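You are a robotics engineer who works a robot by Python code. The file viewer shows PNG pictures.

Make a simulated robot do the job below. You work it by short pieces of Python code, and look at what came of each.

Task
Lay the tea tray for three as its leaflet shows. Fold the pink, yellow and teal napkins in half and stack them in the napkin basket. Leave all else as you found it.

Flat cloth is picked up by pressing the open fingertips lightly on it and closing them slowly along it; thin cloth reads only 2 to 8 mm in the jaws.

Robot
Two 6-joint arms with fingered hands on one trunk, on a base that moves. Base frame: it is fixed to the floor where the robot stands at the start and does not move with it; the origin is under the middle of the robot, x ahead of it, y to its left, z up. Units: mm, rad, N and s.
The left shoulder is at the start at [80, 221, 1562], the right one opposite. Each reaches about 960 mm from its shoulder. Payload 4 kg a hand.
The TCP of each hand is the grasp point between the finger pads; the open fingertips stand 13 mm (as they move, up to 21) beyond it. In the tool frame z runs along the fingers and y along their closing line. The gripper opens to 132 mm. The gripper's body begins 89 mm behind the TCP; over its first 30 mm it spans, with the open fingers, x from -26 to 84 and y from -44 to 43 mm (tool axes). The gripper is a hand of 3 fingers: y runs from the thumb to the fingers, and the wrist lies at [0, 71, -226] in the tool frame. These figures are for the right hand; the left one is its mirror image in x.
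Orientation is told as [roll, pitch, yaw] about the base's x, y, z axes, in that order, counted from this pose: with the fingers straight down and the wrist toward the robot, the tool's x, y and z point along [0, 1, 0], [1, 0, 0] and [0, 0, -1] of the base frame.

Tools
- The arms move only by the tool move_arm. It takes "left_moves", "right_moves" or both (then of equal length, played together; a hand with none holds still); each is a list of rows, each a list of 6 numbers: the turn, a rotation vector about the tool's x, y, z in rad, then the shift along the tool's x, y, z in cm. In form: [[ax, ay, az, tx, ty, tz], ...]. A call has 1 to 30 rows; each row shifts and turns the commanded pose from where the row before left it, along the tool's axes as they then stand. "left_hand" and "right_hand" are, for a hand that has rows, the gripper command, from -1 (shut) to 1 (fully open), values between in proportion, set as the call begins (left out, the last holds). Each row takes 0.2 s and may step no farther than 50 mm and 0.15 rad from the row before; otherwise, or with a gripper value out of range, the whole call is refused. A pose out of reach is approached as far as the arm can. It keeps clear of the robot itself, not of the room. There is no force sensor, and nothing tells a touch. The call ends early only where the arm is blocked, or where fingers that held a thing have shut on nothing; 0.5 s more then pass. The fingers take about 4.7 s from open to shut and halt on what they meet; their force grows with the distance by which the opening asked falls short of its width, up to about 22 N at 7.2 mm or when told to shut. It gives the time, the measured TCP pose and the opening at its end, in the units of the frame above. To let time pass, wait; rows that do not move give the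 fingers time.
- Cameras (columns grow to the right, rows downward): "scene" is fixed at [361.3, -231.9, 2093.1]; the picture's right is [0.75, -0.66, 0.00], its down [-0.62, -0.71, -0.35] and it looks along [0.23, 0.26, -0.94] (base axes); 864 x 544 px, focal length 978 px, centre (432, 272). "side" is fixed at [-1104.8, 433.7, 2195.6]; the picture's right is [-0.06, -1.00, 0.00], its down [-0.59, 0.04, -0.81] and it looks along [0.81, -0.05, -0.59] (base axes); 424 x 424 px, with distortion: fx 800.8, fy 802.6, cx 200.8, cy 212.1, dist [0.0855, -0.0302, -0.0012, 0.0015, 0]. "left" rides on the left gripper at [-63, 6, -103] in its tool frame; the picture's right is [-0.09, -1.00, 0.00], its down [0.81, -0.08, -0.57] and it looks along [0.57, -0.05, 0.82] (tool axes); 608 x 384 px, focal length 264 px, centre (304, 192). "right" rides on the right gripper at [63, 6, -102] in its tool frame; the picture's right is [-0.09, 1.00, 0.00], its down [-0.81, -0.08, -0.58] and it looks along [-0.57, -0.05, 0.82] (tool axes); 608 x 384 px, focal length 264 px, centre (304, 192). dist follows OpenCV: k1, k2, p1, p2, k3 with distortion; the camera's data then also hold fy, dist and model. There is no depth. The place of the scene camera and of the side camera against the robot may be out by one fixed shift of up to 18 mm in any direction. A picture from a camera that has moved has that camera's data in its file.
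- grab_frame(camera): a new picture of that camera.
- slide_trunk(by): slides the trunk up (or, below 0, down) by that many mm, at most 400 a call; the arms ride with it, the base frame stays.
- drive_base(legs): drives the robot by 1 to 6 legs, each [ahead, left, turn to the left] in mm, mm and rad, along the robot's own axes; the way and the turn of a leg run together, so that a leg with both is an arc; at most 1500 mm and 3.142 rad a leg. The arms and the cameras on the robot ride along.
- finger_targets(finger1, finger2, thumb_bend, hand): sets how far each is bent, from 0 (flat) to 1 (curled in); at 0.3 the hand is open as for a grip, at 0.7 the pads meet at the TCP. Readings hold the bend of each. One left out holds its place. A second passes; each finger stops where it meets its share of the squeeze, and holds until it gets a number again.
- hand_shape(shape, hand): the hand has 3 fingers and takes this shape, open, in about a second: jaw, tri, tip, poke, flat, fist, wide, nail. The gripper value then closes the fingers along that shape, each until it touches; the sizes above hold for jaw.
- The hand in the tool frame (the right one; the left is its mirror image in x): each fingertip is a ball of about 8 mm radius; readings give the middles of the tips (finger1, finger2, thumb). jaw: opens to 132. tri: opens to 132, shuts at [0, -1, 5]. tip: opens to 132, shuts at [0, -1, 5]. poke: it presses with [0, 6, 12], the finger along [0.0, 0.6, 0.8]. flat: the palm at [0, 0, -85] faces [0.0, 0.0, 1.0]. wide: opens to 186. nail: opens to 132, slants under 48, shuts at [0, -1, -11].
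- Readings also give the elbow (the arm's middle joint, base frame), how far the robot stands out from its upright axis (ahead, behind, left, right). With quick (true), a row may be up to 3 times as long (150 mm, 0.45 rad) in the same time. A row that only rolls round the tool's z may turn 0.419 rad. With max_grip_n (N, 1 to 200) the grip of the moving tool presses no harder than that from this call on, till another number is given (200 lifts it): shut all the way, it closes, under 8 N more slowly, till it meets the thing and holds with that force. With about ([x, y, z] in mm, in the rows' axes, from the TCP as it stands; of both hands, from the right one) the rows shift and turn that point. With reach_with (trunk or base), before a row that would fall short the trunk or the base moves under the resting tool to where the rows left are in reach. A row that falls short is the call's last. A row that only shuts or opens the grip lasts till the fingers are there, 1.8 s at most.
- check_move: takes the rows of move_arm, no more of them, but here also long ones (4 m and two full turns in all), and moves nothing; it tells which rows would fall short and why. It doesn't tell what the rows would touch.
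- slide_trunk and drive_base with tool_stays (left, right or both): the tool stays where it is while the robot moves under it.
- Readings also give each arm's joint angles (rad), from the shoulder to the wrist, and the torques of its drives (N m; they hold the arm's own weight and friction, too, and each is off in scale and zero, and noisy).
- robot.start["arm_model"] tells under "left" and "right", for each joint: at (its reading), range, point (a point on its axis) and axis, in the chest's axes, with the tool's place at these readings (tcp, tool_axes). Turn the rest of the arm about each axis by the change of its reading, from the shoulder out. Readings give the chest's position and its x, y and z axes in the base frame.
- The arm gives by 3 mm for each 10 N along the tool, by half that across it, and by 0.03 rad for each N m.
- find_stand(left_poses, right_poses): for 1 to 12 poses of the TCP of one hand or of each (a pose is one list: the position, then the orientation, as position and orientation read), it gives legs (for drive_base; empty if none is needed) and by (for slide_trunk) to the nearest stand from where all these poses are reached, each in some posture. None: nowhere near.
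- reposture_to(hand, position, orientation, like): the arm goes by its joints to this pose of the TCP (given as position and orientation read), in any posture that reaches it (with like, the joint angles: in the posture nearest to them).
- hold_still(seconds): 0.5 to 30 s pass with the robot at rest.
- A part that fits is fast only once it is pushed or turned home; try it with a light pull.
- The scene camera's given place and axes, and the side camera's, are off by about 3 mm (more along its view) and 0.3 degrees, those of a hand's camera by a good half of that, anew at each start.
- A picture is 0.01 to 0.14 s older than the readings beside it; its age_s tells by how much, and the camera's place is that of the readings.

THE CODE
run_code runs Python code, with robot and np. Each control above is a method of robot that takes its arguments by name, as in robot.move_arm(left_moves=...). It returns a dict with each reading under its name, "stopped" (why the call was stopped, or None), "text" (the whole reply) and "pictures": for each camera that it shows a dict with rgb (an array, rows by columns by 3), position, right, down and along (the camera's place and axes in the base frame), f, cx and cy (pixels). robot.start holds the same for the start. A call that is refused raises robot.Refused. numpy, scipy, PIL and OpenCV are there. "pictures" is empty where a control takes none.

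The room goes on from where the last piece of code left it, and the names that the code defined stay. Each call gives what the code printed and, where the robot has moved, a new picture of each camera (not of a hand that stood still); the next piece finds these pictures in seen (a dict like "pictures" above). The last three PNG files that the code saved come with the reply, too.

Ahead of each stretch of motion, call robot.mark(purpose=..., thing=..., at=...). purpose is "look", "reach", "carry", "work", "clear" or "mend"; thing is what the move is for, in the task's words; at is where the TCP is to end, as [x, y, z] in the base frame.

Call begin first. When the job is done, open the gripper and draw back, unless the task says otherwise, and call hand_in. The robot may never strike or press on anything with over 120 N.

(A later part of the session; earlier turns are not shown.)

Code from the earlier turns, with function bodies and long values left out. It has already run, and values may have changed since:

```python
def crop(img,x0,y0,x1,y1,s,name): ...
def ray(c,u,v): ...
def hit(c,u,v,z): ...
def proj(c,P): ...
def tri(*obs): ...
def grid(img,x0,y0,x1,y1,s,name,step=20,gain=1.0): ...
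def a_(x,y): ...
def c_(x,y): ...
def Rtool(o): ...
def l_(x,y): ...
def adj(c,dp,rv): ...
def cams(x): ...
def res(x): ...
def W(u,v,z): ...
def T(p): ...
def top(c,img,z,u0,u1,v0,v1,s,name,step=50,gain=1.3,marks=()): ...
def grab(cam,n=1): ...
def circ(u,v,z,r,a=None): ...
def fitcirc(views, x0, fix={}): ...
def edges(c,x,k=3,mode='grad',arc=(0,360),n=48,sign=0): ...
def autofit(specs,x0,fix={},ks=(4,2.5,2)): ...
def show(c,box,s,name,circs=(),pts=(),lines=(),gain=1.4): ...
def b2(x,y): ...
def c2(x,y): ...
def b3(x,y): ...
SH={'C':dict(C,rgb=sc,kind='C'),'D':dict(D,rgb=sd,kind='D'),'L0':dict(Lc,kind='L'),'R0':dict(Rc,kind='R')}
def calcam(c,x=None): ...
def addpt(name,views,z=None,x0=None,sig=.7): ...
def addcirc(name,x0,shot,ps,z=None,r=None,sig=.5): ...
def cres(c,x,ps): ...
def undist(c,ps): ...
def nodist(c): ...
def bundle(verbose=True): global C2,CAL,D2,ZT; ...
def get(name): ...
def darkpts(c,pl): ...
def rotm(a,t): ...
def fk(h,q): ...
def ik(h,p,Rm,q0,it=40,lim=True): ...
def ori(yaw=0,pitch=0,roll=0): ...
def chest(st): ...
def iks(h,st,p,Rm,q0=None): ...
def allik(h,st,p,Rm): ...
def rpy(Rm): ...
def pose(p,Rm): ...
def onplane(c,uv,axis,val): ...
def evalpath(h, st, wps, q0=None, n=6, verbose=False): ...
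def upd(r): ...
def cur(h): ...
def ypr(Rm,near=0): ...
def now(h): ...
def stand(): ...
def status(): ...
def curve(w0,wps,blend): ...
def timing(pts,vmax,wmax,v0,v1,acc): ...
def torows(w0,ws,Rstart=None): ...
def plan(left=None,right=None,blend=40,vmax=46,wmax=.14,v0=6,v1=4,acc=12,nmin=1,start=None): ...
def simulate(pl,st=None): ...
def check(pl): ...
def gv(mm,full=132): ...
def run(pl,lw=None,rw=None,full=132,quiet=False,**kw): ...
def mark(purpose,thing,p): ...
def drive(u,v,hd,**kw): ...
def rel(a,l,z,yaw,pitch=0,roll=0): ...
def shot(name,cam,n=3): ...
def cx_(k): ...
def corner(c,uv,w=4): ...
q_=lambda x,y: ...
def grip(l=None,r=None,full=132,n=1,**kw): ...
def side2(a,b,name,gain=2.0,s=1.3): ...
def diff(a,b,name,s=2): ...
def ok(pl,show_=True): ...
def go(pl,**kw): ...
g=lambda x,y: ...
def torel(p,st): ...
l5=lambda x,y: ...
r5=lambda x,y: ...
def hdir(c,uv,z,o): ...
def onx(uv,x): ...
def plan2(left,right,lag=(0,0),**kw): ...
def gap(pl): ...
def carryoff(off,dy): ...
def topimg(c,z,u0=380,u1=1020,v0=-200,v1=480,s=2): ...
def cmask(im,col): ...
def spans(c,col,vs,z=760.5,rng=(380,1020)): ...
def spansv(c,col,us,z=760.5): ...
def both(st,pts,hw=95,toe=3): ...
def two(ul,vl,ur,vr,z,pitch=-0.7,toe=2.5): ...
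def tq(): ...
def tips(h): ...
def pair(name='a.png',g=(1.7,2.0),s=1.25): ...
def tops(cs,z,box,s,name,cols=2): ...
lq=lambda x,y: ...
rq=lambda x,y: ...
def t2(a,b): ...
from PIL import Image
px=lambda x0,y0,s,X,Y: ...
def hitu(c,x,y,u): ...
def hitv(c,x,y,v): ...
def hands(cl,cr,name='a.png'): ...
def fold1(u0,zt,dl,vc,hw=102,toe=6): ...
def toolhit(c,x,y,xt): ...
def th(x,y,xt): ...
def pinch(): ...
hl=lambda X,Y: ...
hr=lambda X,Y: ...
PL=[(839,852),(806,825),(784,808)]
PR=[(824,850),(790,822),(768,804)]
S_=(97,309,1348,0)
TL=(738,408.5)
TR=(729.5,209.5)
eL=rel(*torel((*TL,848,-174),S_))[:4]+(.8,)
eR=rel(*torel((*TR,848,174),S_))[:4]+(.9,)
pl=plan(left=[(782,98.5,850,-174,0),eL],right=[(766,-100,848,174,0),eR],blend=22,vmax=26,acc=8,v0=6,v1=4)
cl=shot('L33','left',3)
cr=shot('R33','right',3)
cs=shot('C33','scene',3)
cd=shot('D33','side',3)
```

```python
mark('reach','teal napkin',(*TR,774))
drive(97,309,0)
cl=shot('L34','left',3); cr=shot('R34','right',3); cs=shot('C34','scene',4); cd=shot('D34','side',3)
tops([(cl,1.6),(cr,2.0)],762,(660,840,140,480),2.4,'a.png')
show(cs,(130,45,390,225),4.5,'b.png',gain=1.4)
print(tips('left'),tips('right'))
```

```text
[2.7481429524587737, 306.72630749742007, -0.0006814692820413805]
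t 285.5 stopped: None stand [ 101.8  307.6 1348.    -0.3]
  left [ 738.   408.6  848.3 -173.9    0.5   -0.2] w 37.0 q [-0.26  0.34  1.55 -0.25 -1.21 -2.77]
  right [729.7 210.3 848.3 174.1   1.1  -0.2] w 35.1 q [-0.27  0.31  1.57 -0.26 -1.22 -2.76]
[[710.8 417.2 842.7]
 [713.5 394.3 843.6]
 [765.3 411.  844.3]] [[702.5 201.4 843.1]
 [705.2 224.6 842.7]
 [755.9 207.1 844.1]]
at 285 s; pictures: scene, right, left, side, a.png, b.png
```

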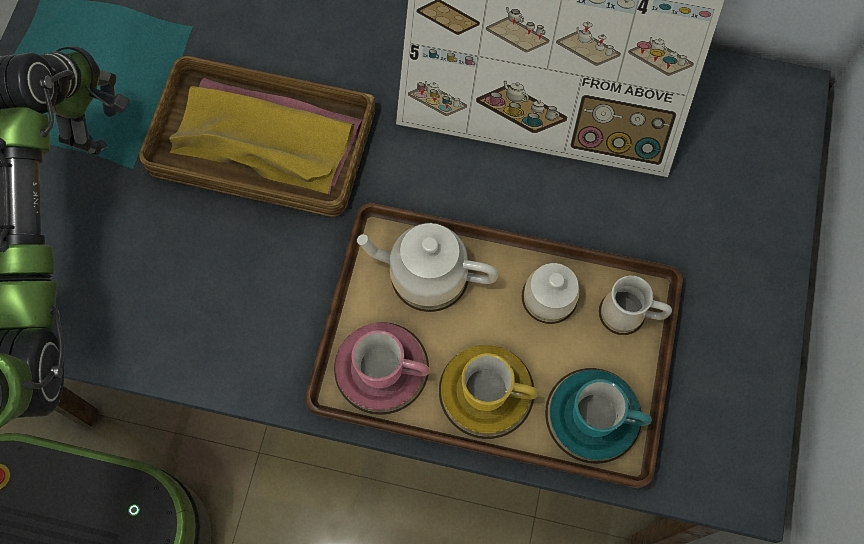

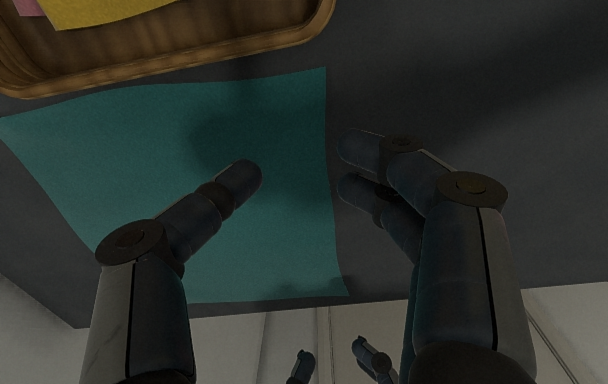

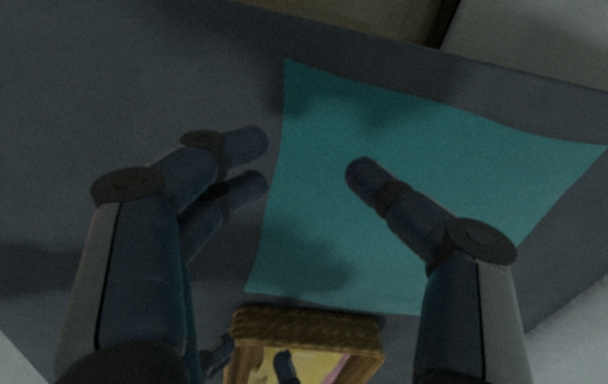

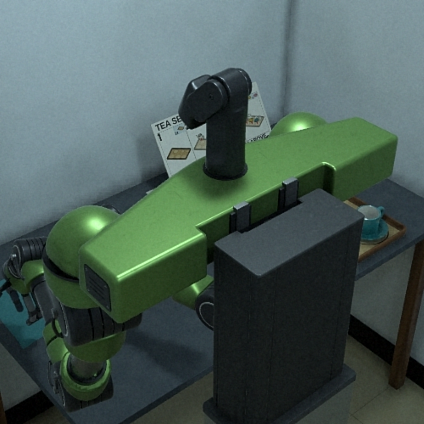

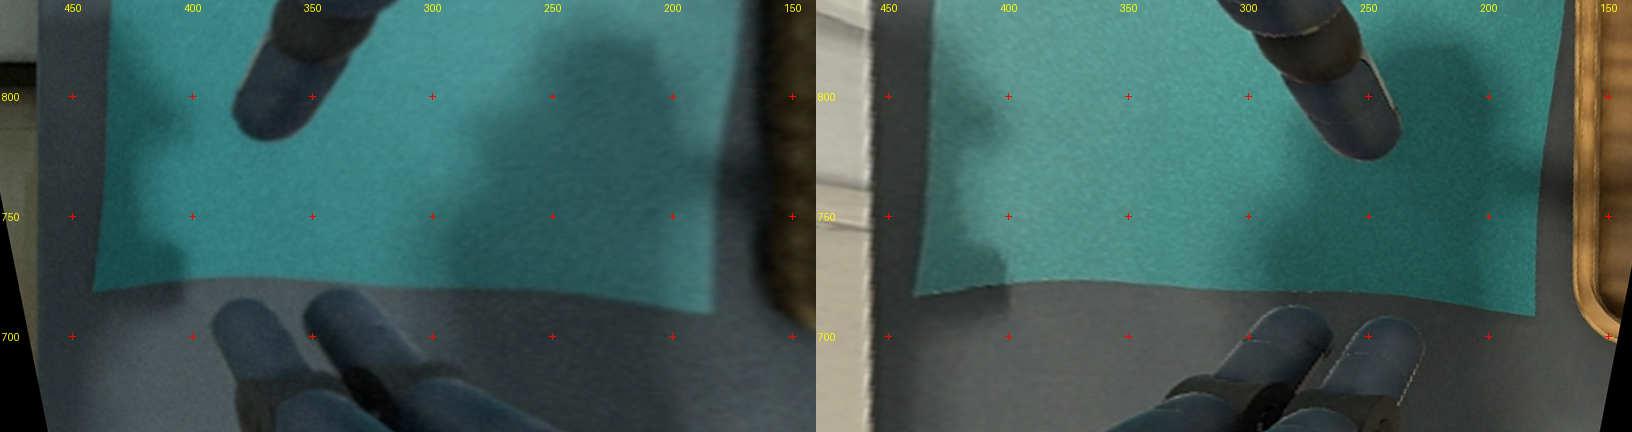

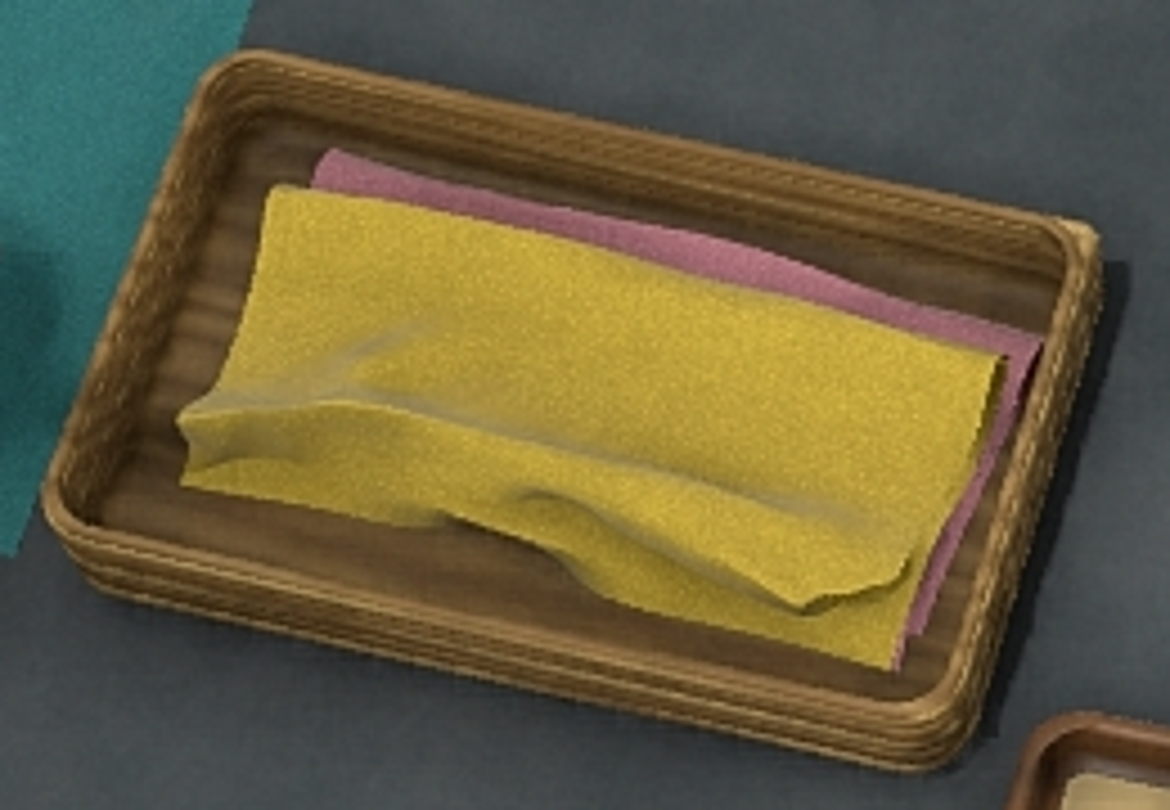

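```python
r33=calcam(SH['R33']);l33=calcam(SH['L33'])
show(r33,(215,70,315,170),9,'a.png',gain=2.4)
cs=shot('C35','scene',10)
show(cs,(280,140,365,205),12,'b.png',gain=1.45)
show(calcam(SH['R32']),(270,110,380,220),8,'c.png',gain=3)
```

```text
at 285 s; pictures: a.png, b.png, c.png
```

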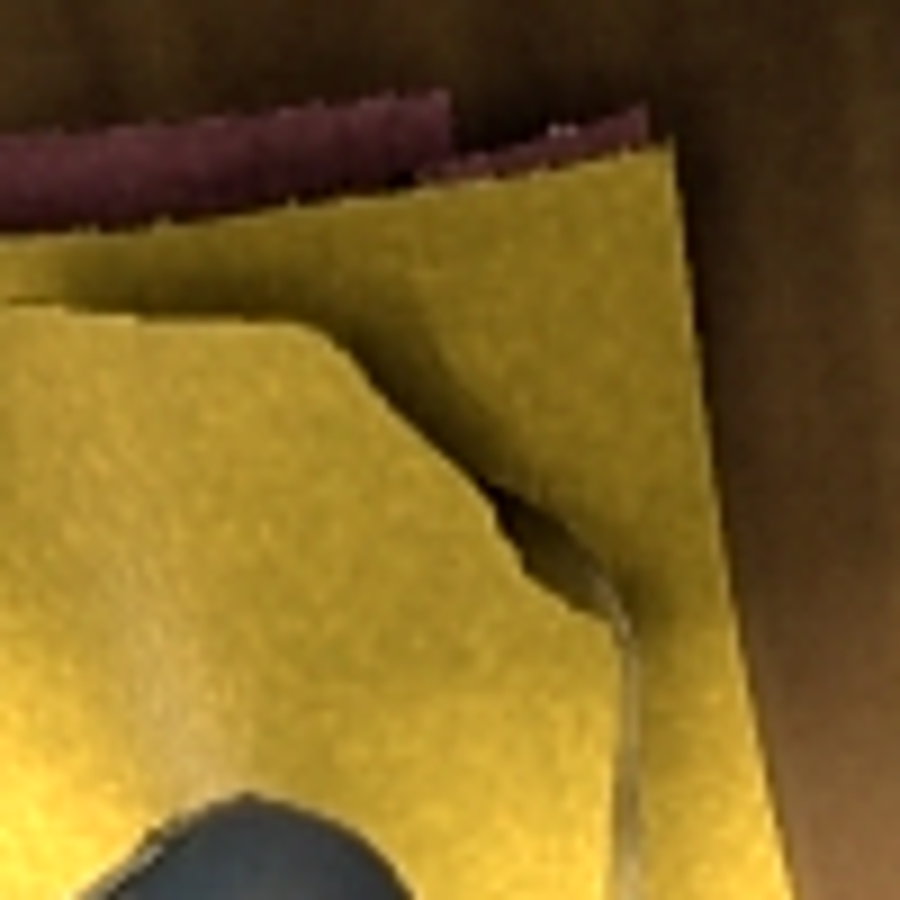

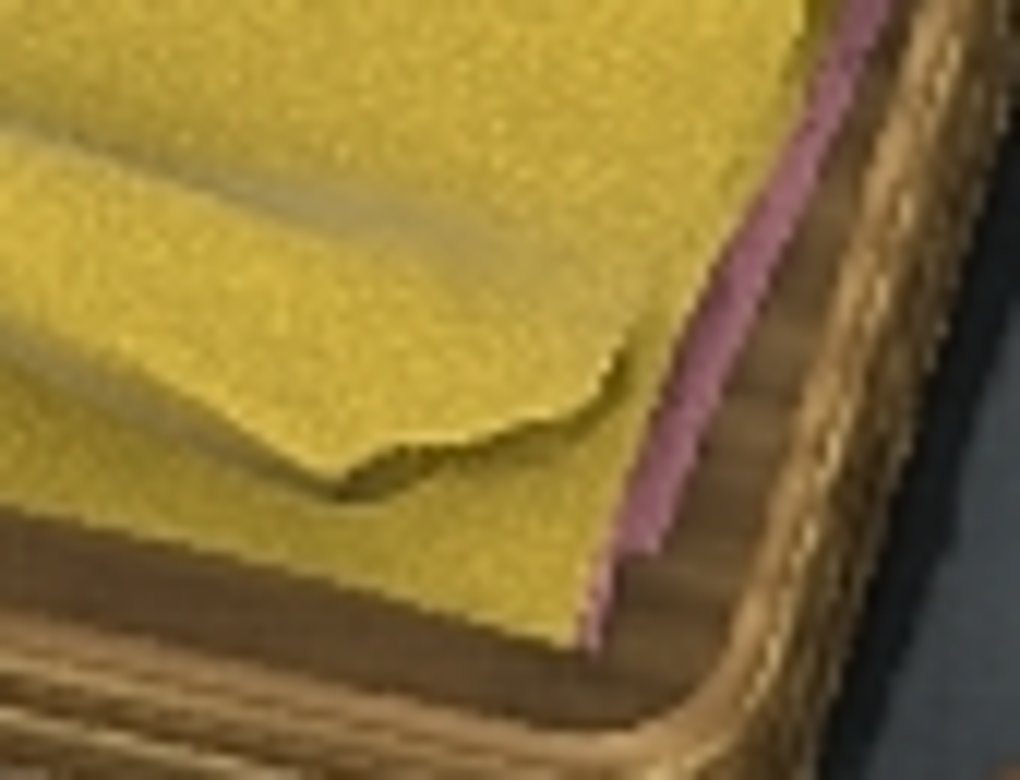

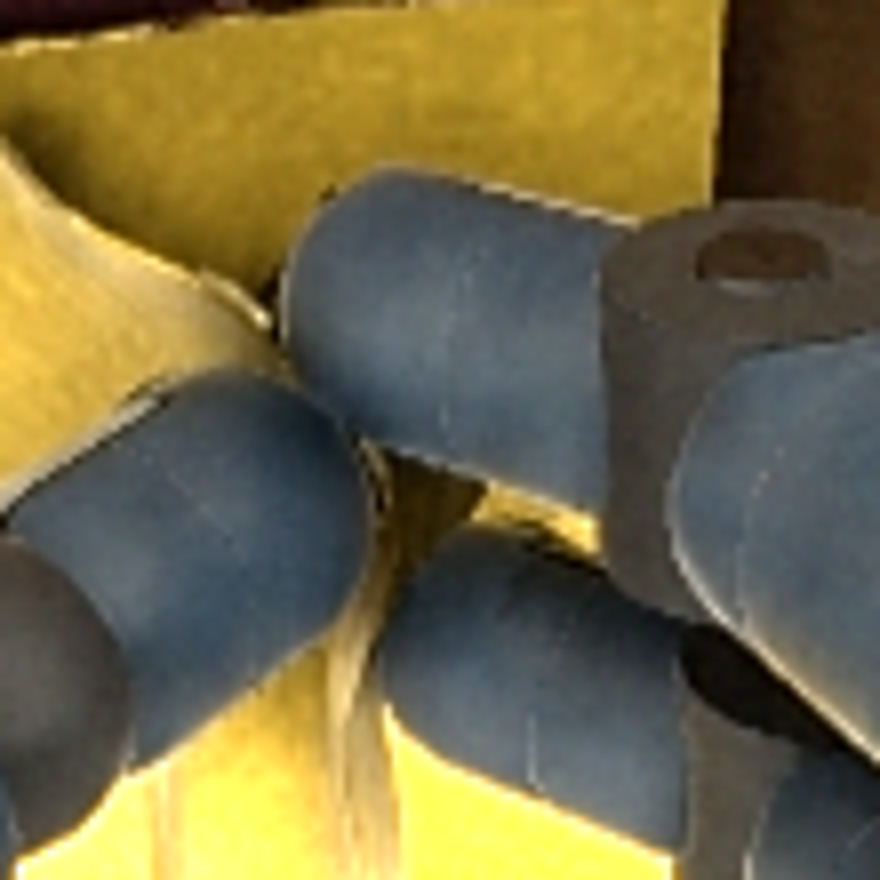

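```python
TL=(738.5,407.5);TR=(730,211)
t0=tq()
mark('reach','teal napkin',(*TR,773))
pl=plan(left=[(*TL,790,-174,1.4),(*TL,772.6,-174,1.4)],right=[(*TR,790,174,1.8),(*TR,772.6,174,1.8)],blend=5,vmax=20,acc=4,v0=6,v1=1.5)
go(pl);print(t0,tq(),tips('left'),tips('right'))
cl=shot('L36','left',3); cr=shot('R36','right',3)
hands(cl,cr)
```

```text
t 287.4 stopped: None stand [ 101.8  307.5 1348.3   -0.3]
  left [ 738.1  406.4  774.7 -173.9    1.2    0. ] w 37.3 q [-0.26  0.31  1.36 -0.28 -1.   -2.7 ]
  right [729.6 209.8 774.7 174.1   1.7   0.1] w 35.4 q [-0.27  0.29  1.39 -0.29 -1.   -2.69]
{'left': [0.0, 15.0, 9.2, -0.1, 0.5, 0.0], 'right': [0.2, 16.8, 9.6, -0.0, 0.8, -0.3]} {'left': [0.5, 13.9, 7.6, 0.1, 0.5, 0.2], 'right': [0.6, 14.6, 7.9, 0.2, 0.7, -0.2]} [[711.  415.  768.8]
 [713.7 392.1 769.7]
 [765.5 408.9 771.1]] [[702.5 201.  769.2]
 [706.2 224.6 769.7]
 [755.9 206.6 770.8]]
at 287 s; pictures: scene, right, left, side, a.png
```

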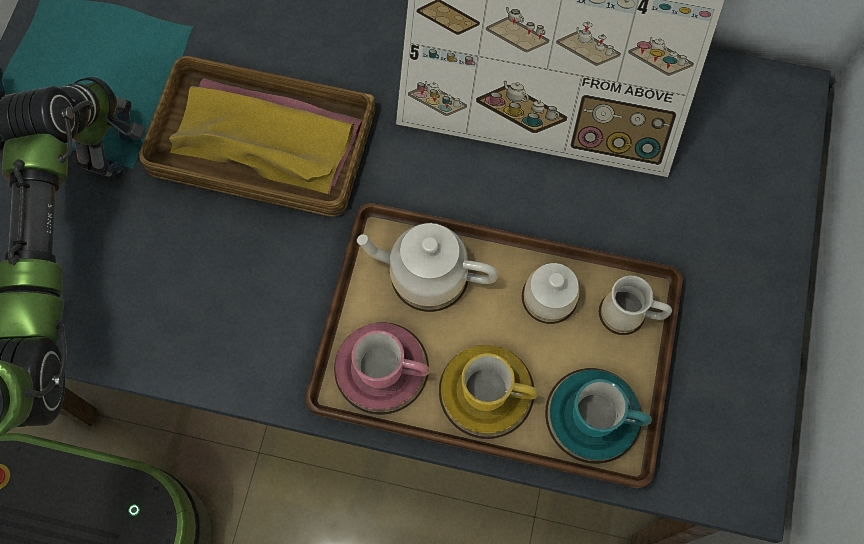

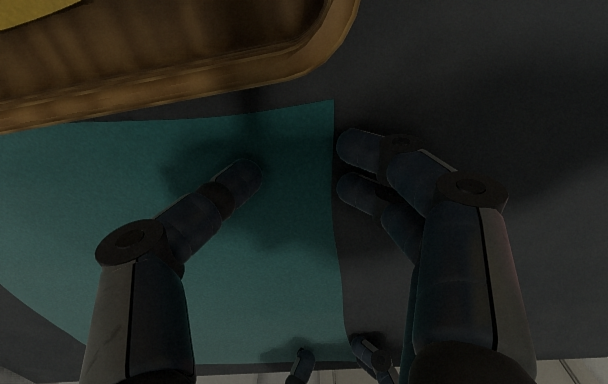

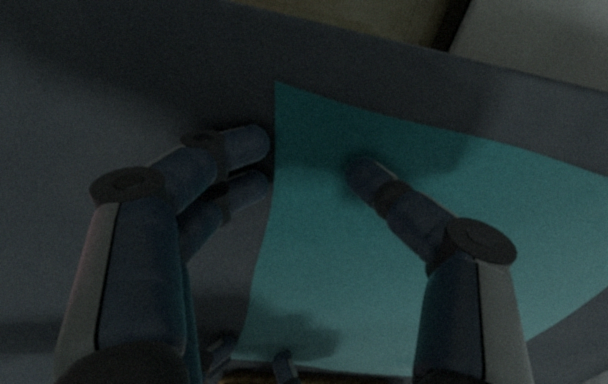

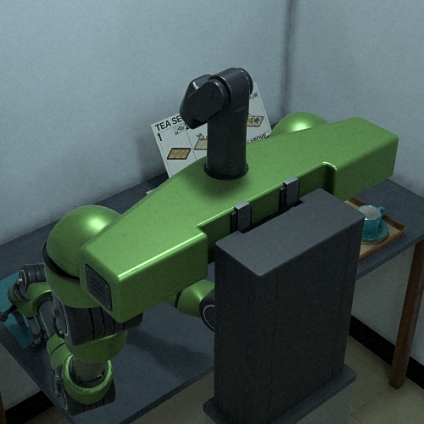

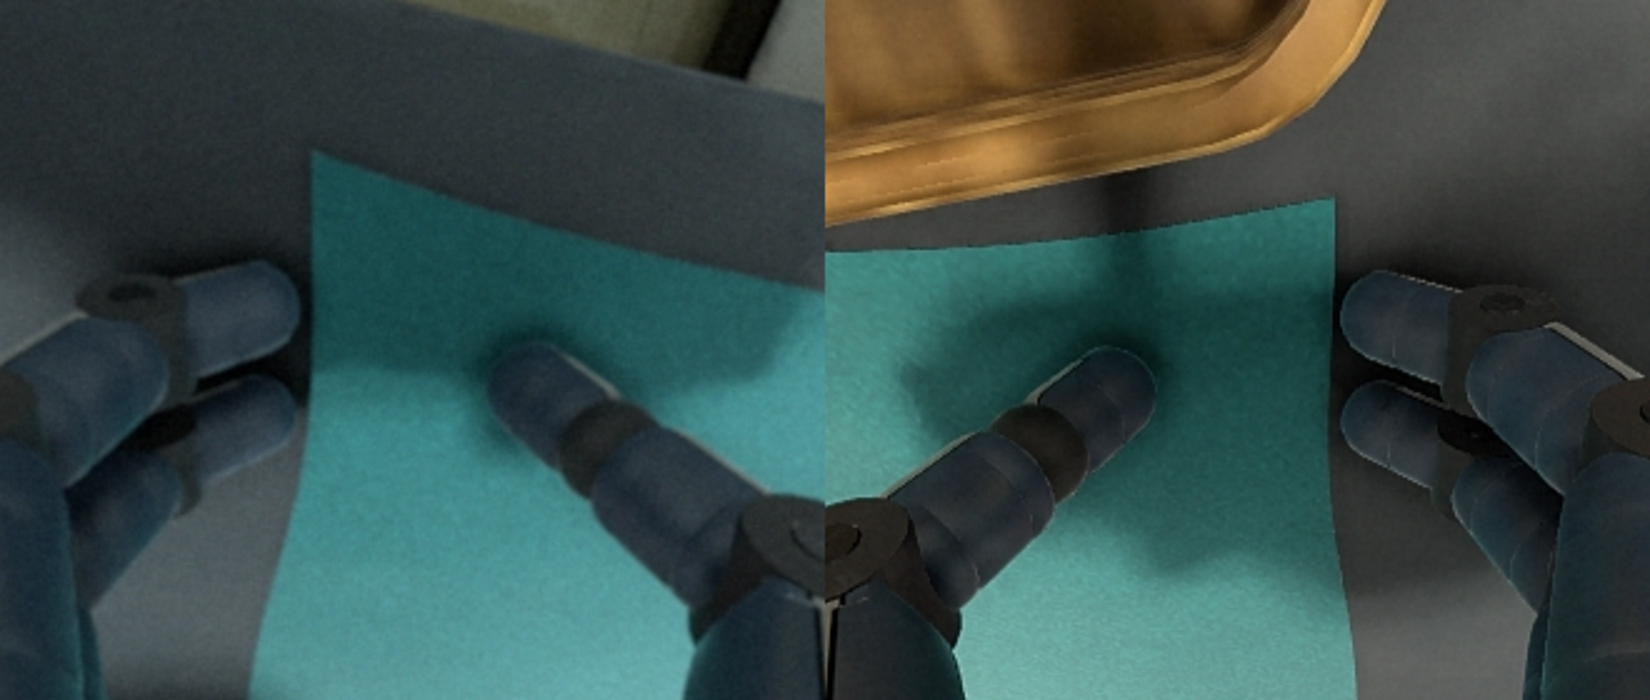

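```python
mark('reach','teal napkin',(TR[0]+15,TR[1],773))
rl=[[.004,0,0,0,-.125,.03]]+[[0,0,0,0,-.125,0]]*11
rr=[[.01,0,0,0,-.125,.04]]+[[0,0,0,0,-.125,0]]*11
r=upd(robot.move_arm(left_moves=rl,right_moves=rr,left_hand=-1,right_hand=-1,max_grip_n=5));status()
print(tq(),tips('left'),tips('right'))
cl=shot('L37','left',4); cr=shot('R37','right',4)
hands(cl,cr)
```

```text
t 290.3 stopped: None stand [ 101.8  307.5 1348.    -0.3]
  left [ 751.5  407.5  775.5 -173.8    1.5    0.2] w 3.0 q [-0.25  0.35  1.31 -0.29 -0.98 -2.7 ]
  right [743.2 209.2 774.7 174.1   2.    0.2] w 0.0 q [-0.26  0.32  1.34 -0.29 -0.98 -2.7 ]
{'left': [1.3, 13.3, 8.2, -0.5, 1.0, -0.1], 'right': [1.2, 15.2, 8.7, -0.0, 1.1, -0.4]} [[741.7 418.7 768.9]
 [729.1 392.9 770.4]
 [750.7 407.3 773. ]] [[724.6 198.4 770. ]
 [737.3 221.8 769.5]
 [743.3 209.6 771. ]]
at 290 s; pictures: scene, right, left, side, a.png
```

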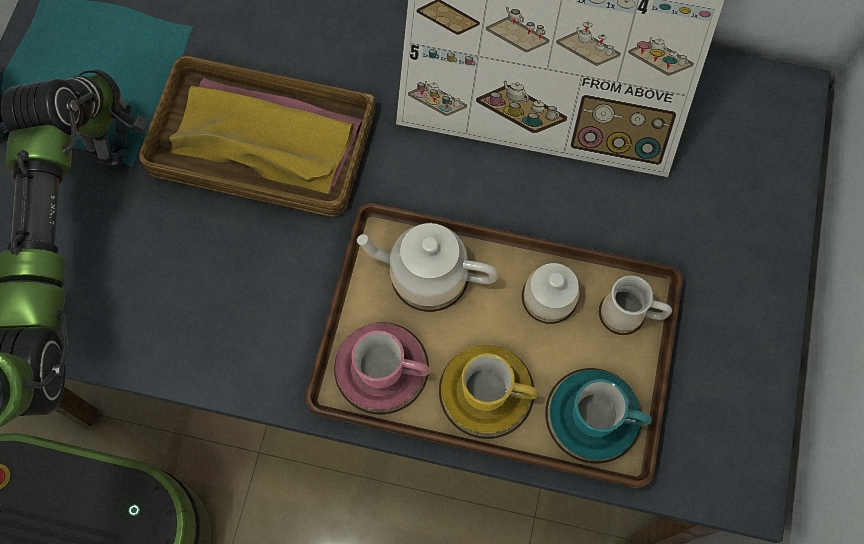

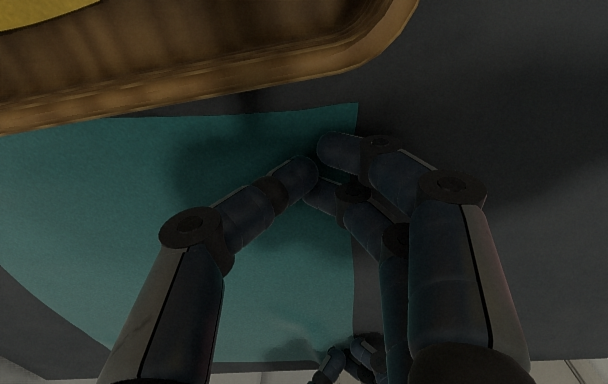

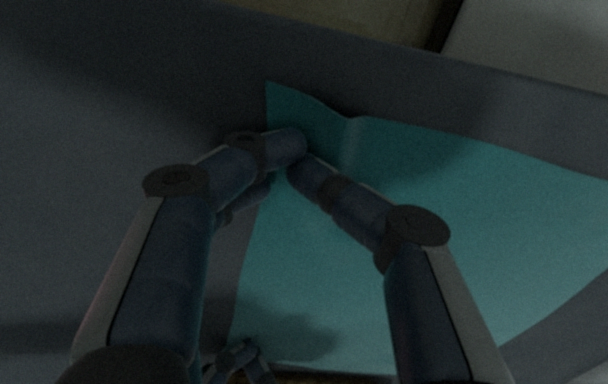

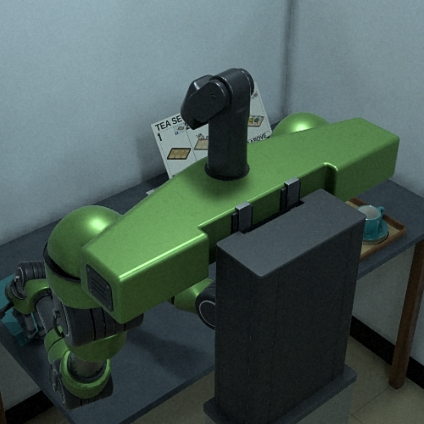

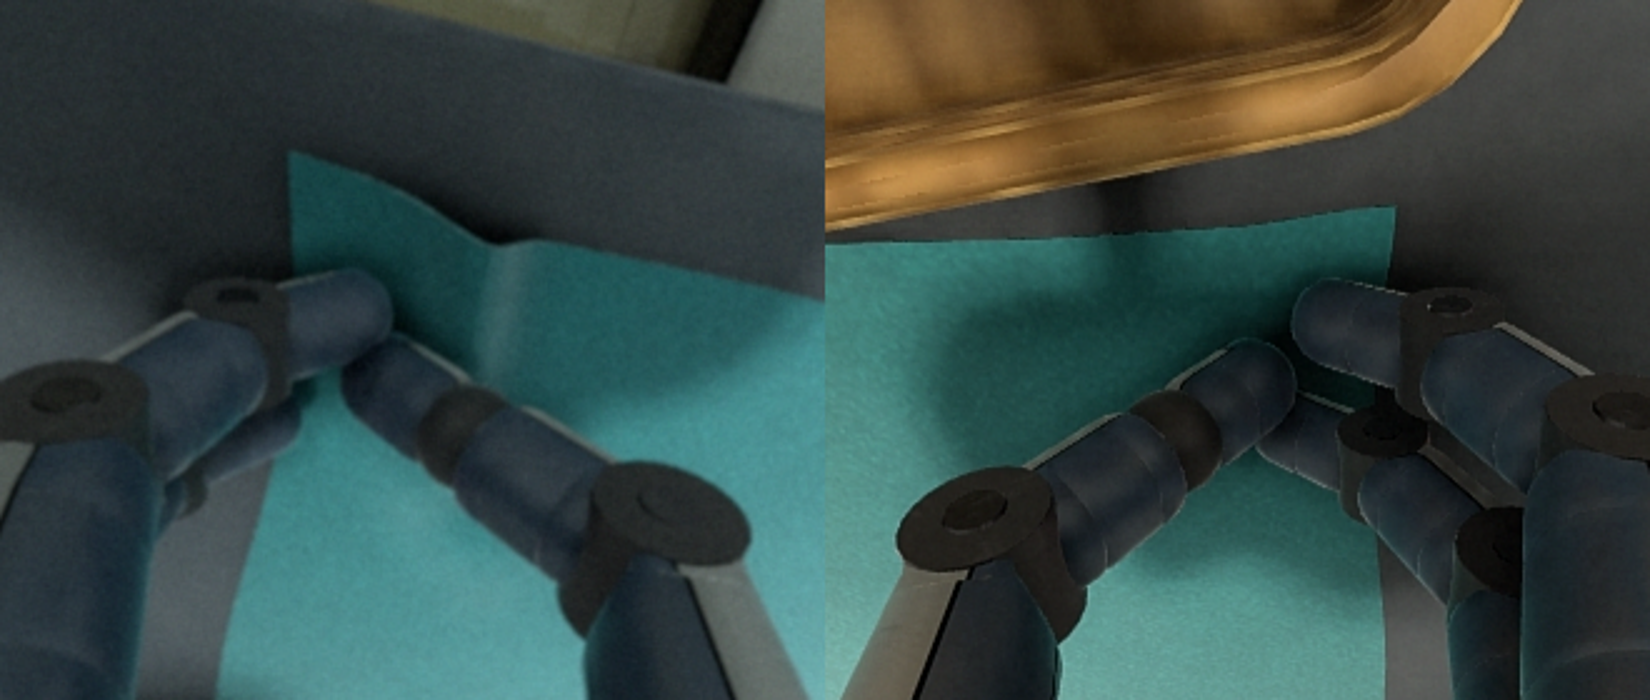

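```python
tops([(cl,2.0),(cr,2.4)],762,(690,830,150,470),2.7,'a.png')
print('R corner',T(hit(cr,358,103,762)).round(1),'edge',T(hit(cr,353,280,762)).round(1),'L corner',T(hit(cl,265.5,80,762)).round(1),'edge',T(hit(cl,257,205,762)).round(1),'ridge',T(hit(cl,350,130,765)).round(1))
```

```text
R corner [711.7 183.6 762. ] edge [724.3 308.  762. ] L corner [728.4 442.1 762. ] edge [731.4 376.3 762. ] ridge [768.3 429.  765. ]
at 290 s; pictures: a.png
```

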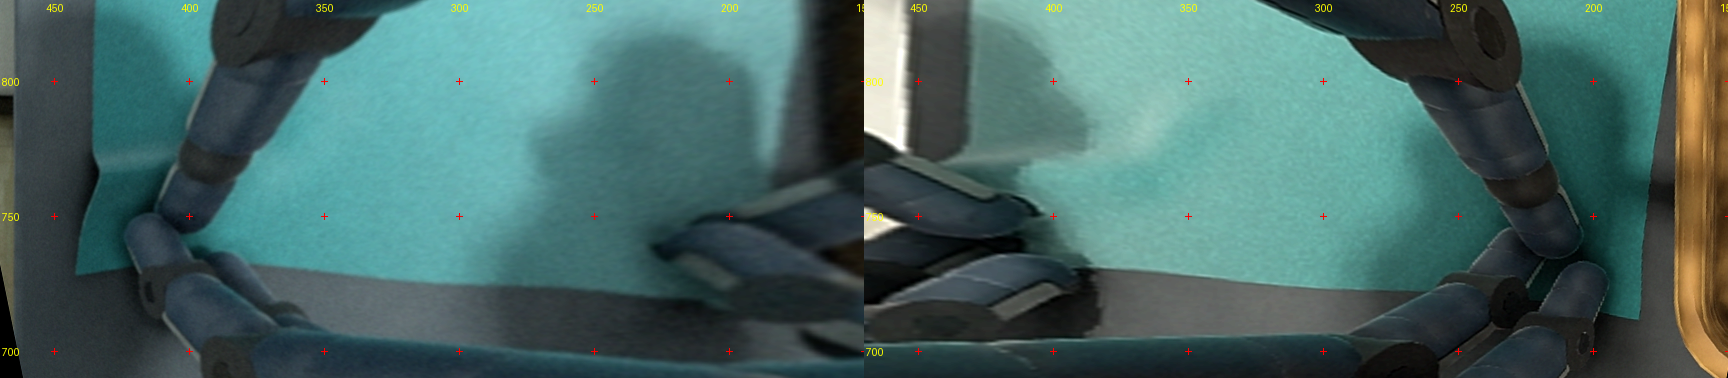

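```python
mark('mend','teal napkin',(739,211,776))
pl=plan(left=[(751,407.5,789,-174,1.4)],right=[(741,210,789,174,3)],vmax=8,acc=4,v0=5,v1=4)
run(pl,quiet=True)
pl=plan(left=[(754,408,783,-174,1.4)],right=[(739,211,785,174,5.5)],vmax=4,acc=2,v0=2,v1=2,nmin=7)
run(pl,lw=48,rw=48,max_grip_n=200)
print(tips('left'),tips('right'));t0=tq()
fl=tips('left');fr=tips('right')
dzl=768.3-fl[:2,2].mean();dzr=768.4-fr[:2,2].mean()
a=now('left');b=now('right')
pl=plan(left=[(754,408,a[2]+dzl,-174,1.4)],right=[(739,211,b[2]+dzr,174,5.5)],vmax=6,acc=3,v0=4,v1=1.5)
go(pl);print(dzl,dzr,t0,tq(),tips('left'),tips('right'))
cl=shot('L38','left',3); cr=shot('R38','right',3)
hands(cl,cr)
```

```text
time: 291.8
left_position: [368.7, 772.7, 786.5]
left_orientation: [0.0, 0.028, -2.416]
left_gripper_width: 0.0
left_shape: jaw
left_bend: [0.71, 0.64, 0.7]
left_fingertips: [[-12.1, 4.8, 6.1], [11.9, 17.4, 5.1], [-0.1, -4.8, 3.8]]
left_joint angles: [-0.251, 0.346, 0.0, 1.347, -0.272, -1.012, -2.726]
left_joint torques: [0.13, 14.91, -0.35, 9.91, -0.07, 0.53, -0.02]
left_elbow: [-11.0, 594.0, 1008.0]
right_position: [477.6, 605.6, 787.6]
right_orientation: [-0.005, 0.056, -2.625]
right_gripper_width: 0.8
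right_shape: jaw
right_bend: [0.65, 0.71, 0.7]
right_fingertips: [[12.7, 17.6, 4.0], [-11.5, 5.1, 4.9], [-0.2, -2.9, 3.0]]
right_joint angles: [-0.272, 0.305, 0.0, 1.401, -0.304, -1.007, -2.69]
right_joint torques: [0.1, 16.01, 0.63, 10.2, 0.03, 0.8, -0.29]
right_elbow: [189.0, 293.0, 1002.0]
left joints allow a turn about the tool's z of: [0.175, -2.269]
right joints allow a turn about the tool's z of: [5.76, -0.175]
trunk travel left (down, up): [-601.0, 239.0]
robot x, y, heading: [-98.4, 308.6, 0.623]
stands out: [700.0, 290.0, 310.0, 310.0]
chest position: [-94.8, 310.5, 1348.0]
chest axes: [[0.81, 0.5865, -0.0028], [-0.5865, 0.81, 0.0], [0.0023, 0.0017, 1.0]]
stopped in row 3 (left hand): the held thing left the tool; the commanded pose is now the measured one
t 293.9 stopped: None stand [ 101.8  307.5 1348.    -0.3]
  left [ 753.9  407.9  782.9 -173.8    1.5    0.2] w 47.8 q [-0.25  0.35  1.33 -0.28 -1.   -2.71]
  right [738.9 211.  785.2 173.9   5.4  -0. ] w 47.5 q [-0.28  0.27  1.43 -0.32 -0.97 -2.67]
[[720.9 416.1 776.7]
 [723.1 392.7 777. ]
 [787.  411.5 779.3]] [[707.  202.1 776.6]
 [708.7 227.2 777.2]
 [771.5 207.6 783.6]]
t 295.2 stopped: None stand [ 101.8  307.5 1348.1   -0.3]
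  left [ 754.2  408.1  775.4 -174.2    1.4   -0.4] w 48.1 q [-0.25  0.35  1.3  -0.27 -0.98 -2.72]
  right [739.4 210.8 777.  173.9   5.4  -0.1] w 47.5 q [-0.28  0.28  1.4  -0.33 -0.95 -2.66]
-8.550000000000068 -8.500000000000114 {'left': [-0.4, 15.1, 9.4, -0.2, 0.6, 0.0], 'right': [-0.4, 15.4, 10.4, -0.1, 0.9, -0.2]} {'left': [-0.4, 15.3, 8.8, -0.1, 0.3, 0.1], 'right': [0.2, 15.8, 9.0, 0.0, 0.7, -0.3]} [[721.2 416.6 769.1]
 [723.3 393.2 769.6]
 [787.4 411.4 771.7]] [[707.5 202.  768.5]
 [709.2 227.  769. ]
 [772.1 207.4 775.4]]
at 295 s; pictures: scene, right, left, side, a.png
```

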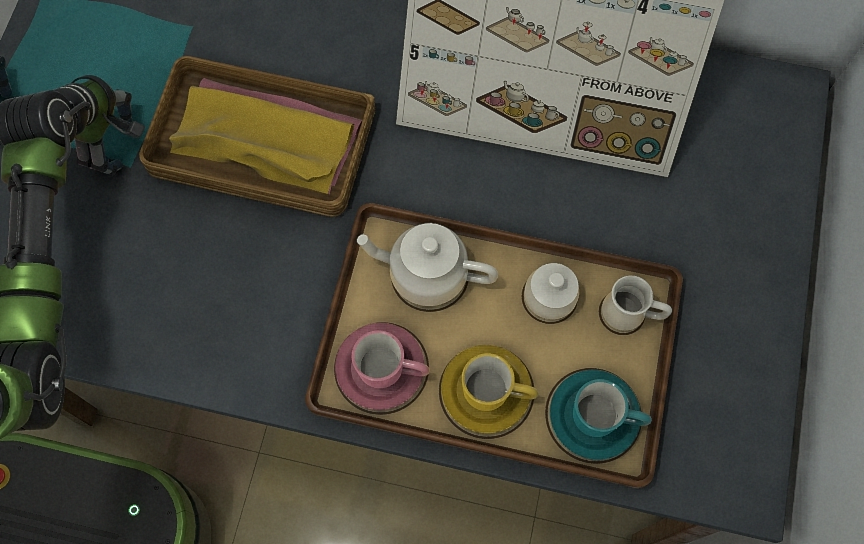

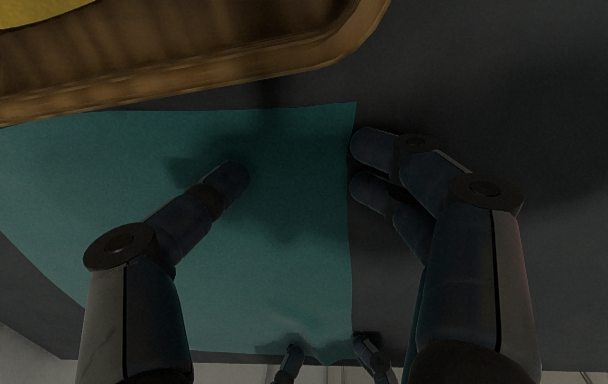

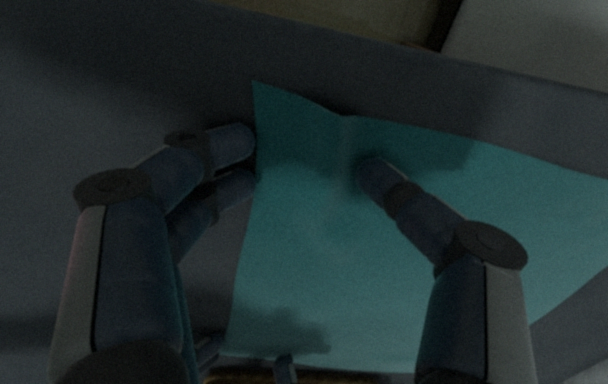

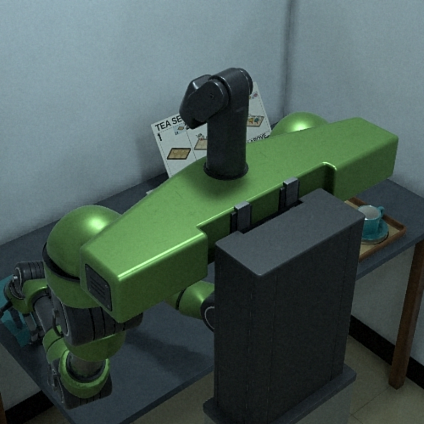

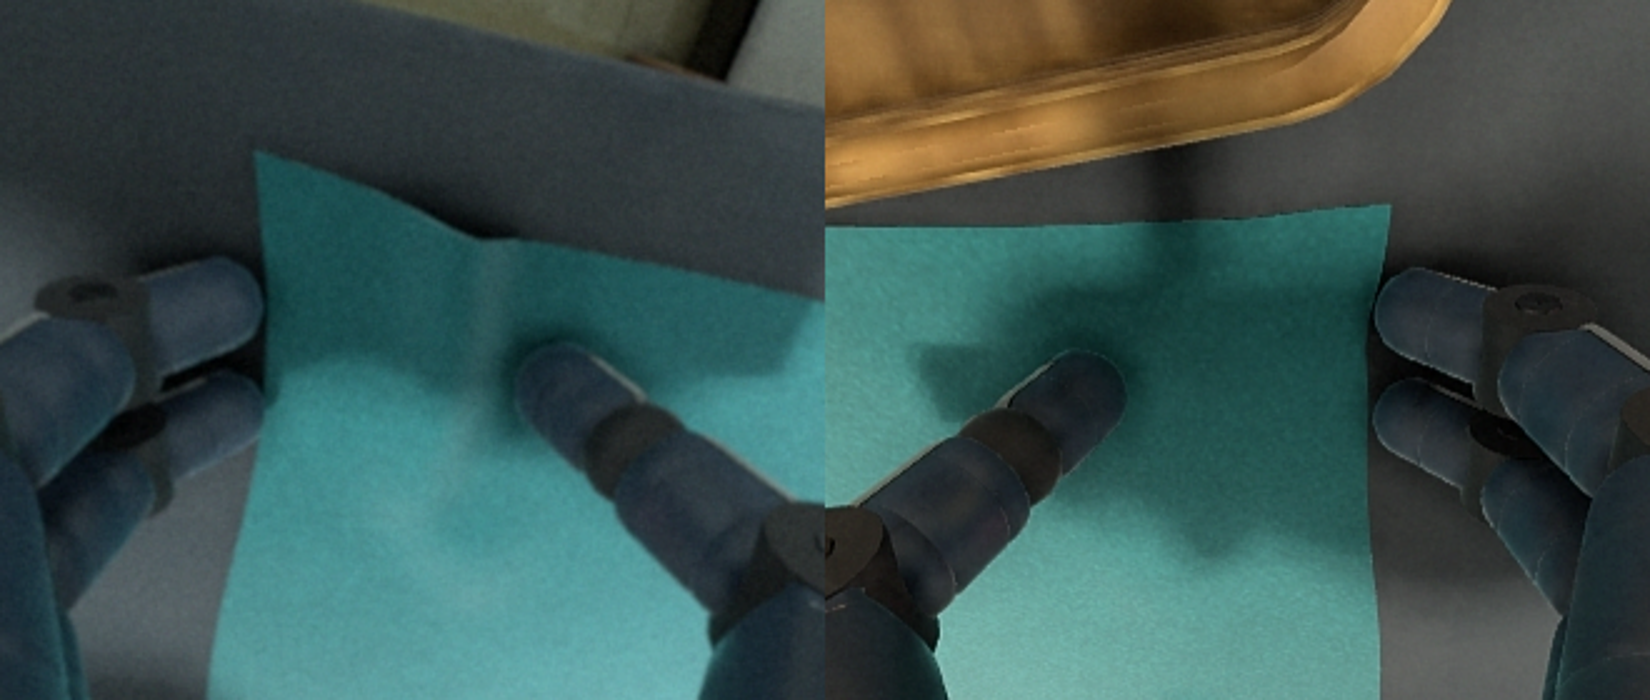

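```python
mark('mend','teal napkin',(757,209,776))
a=now('left');b=now('right')
pl=plan(left=[(a[0]+14,a[1]+1.5,a[2],*a[3:])],right=[(b[0]+18,b[1]-1.5,b[2],*b[3:])],vmax=1.6,acc=2,v0=1.5,v1=1.5,nmin=13)
r=run(pl,lw=0,max_grip_n=6)
print(tq(),tips('left'),tips('right'))
cl=shot('L39','left',4); cr=shot('R39','right',4)
hands(cl,cr)
```

```text
t 298.3 stopped: None stand [ 101.8  307.5 1348.1   -0.3]
  left [ 767.3  409.5  776.4 -174.2    1.4   -0.3] w 0.0 q [-0.24  0.39  1.25 -0.27 -0.96 -2.72]
  right [756.7 209.2 777.6 173.8   5.3  -0.1] w 48.1 q [-0.27  0.32  1.33 -0.32 -0.92 -2.67]
{'left': [0.2, 15.2, 7.9, -0.2, 0.6, 0.1], 'right': [0.5, 16.8, 8.8, -0.0, 1.0, -0.3]} [[755.7 420.7 769.8]
 [760.6 396.  770.8]
 [772.9 409.4 773. ]] [[723.2 201.4 769.4]
 [726.4 225.4 769.7]
 [789.3 205.8 775.9]]
at 299 s; pictures: scene, right, left, side, a.png
```

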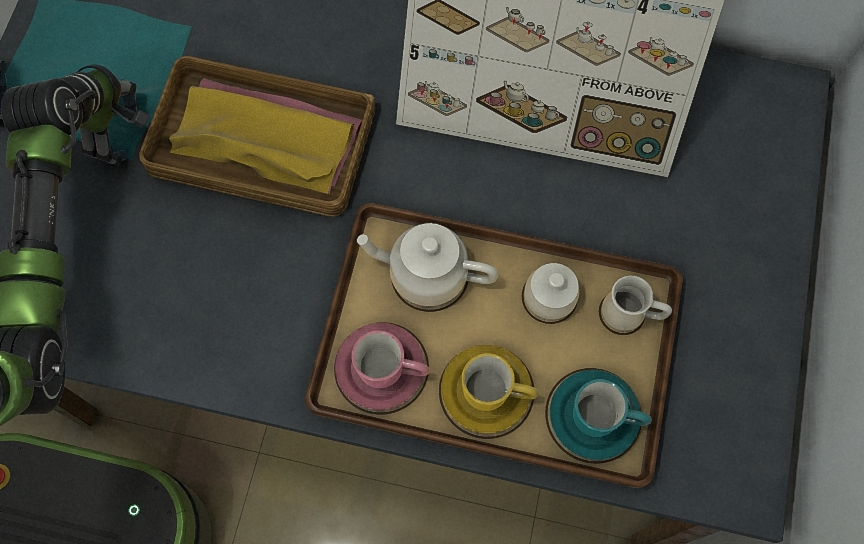

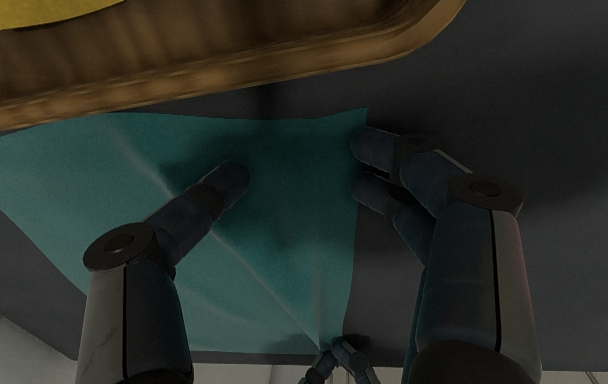

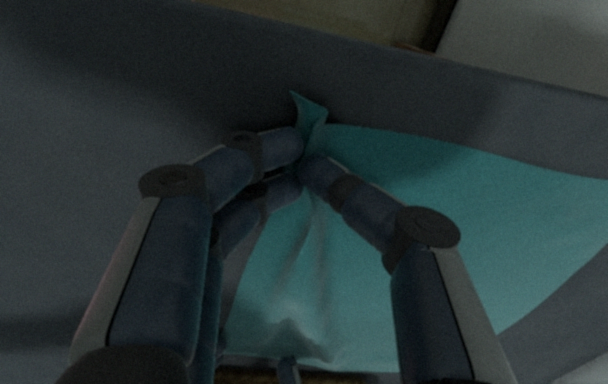

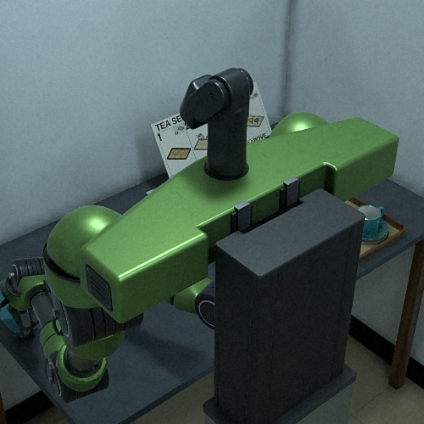

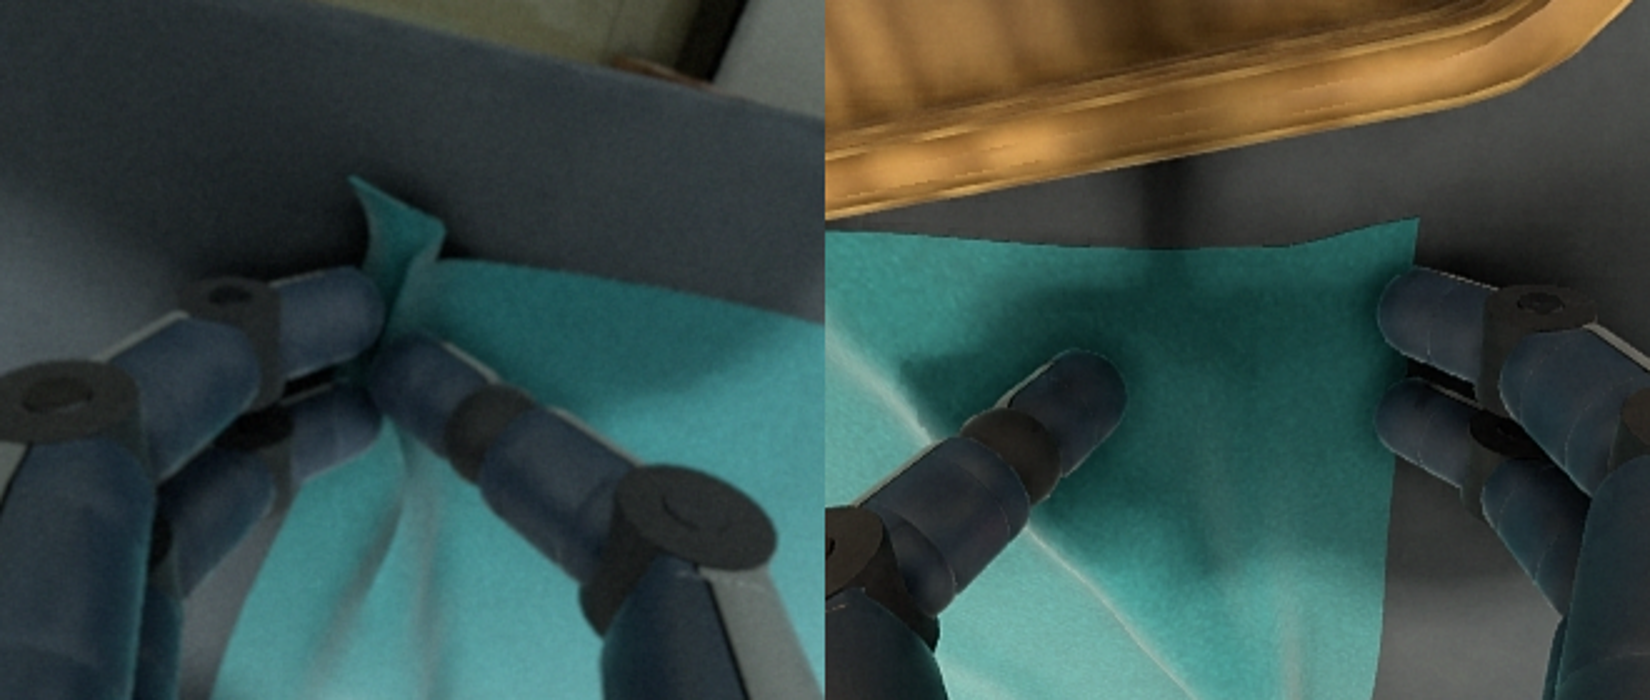

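```python
show(cl,(190,280,370,384),7,'a.png',gain=2.2)
show(cr,(150,90,420,370),4,'b.png',gain=3.2)
tops([(cl,2.0),(cr,2.6)],762,(700,900,150,470),2.7,'c.png')
```

```text
at 299 s; pictures: a.png, b.png, c.png
```

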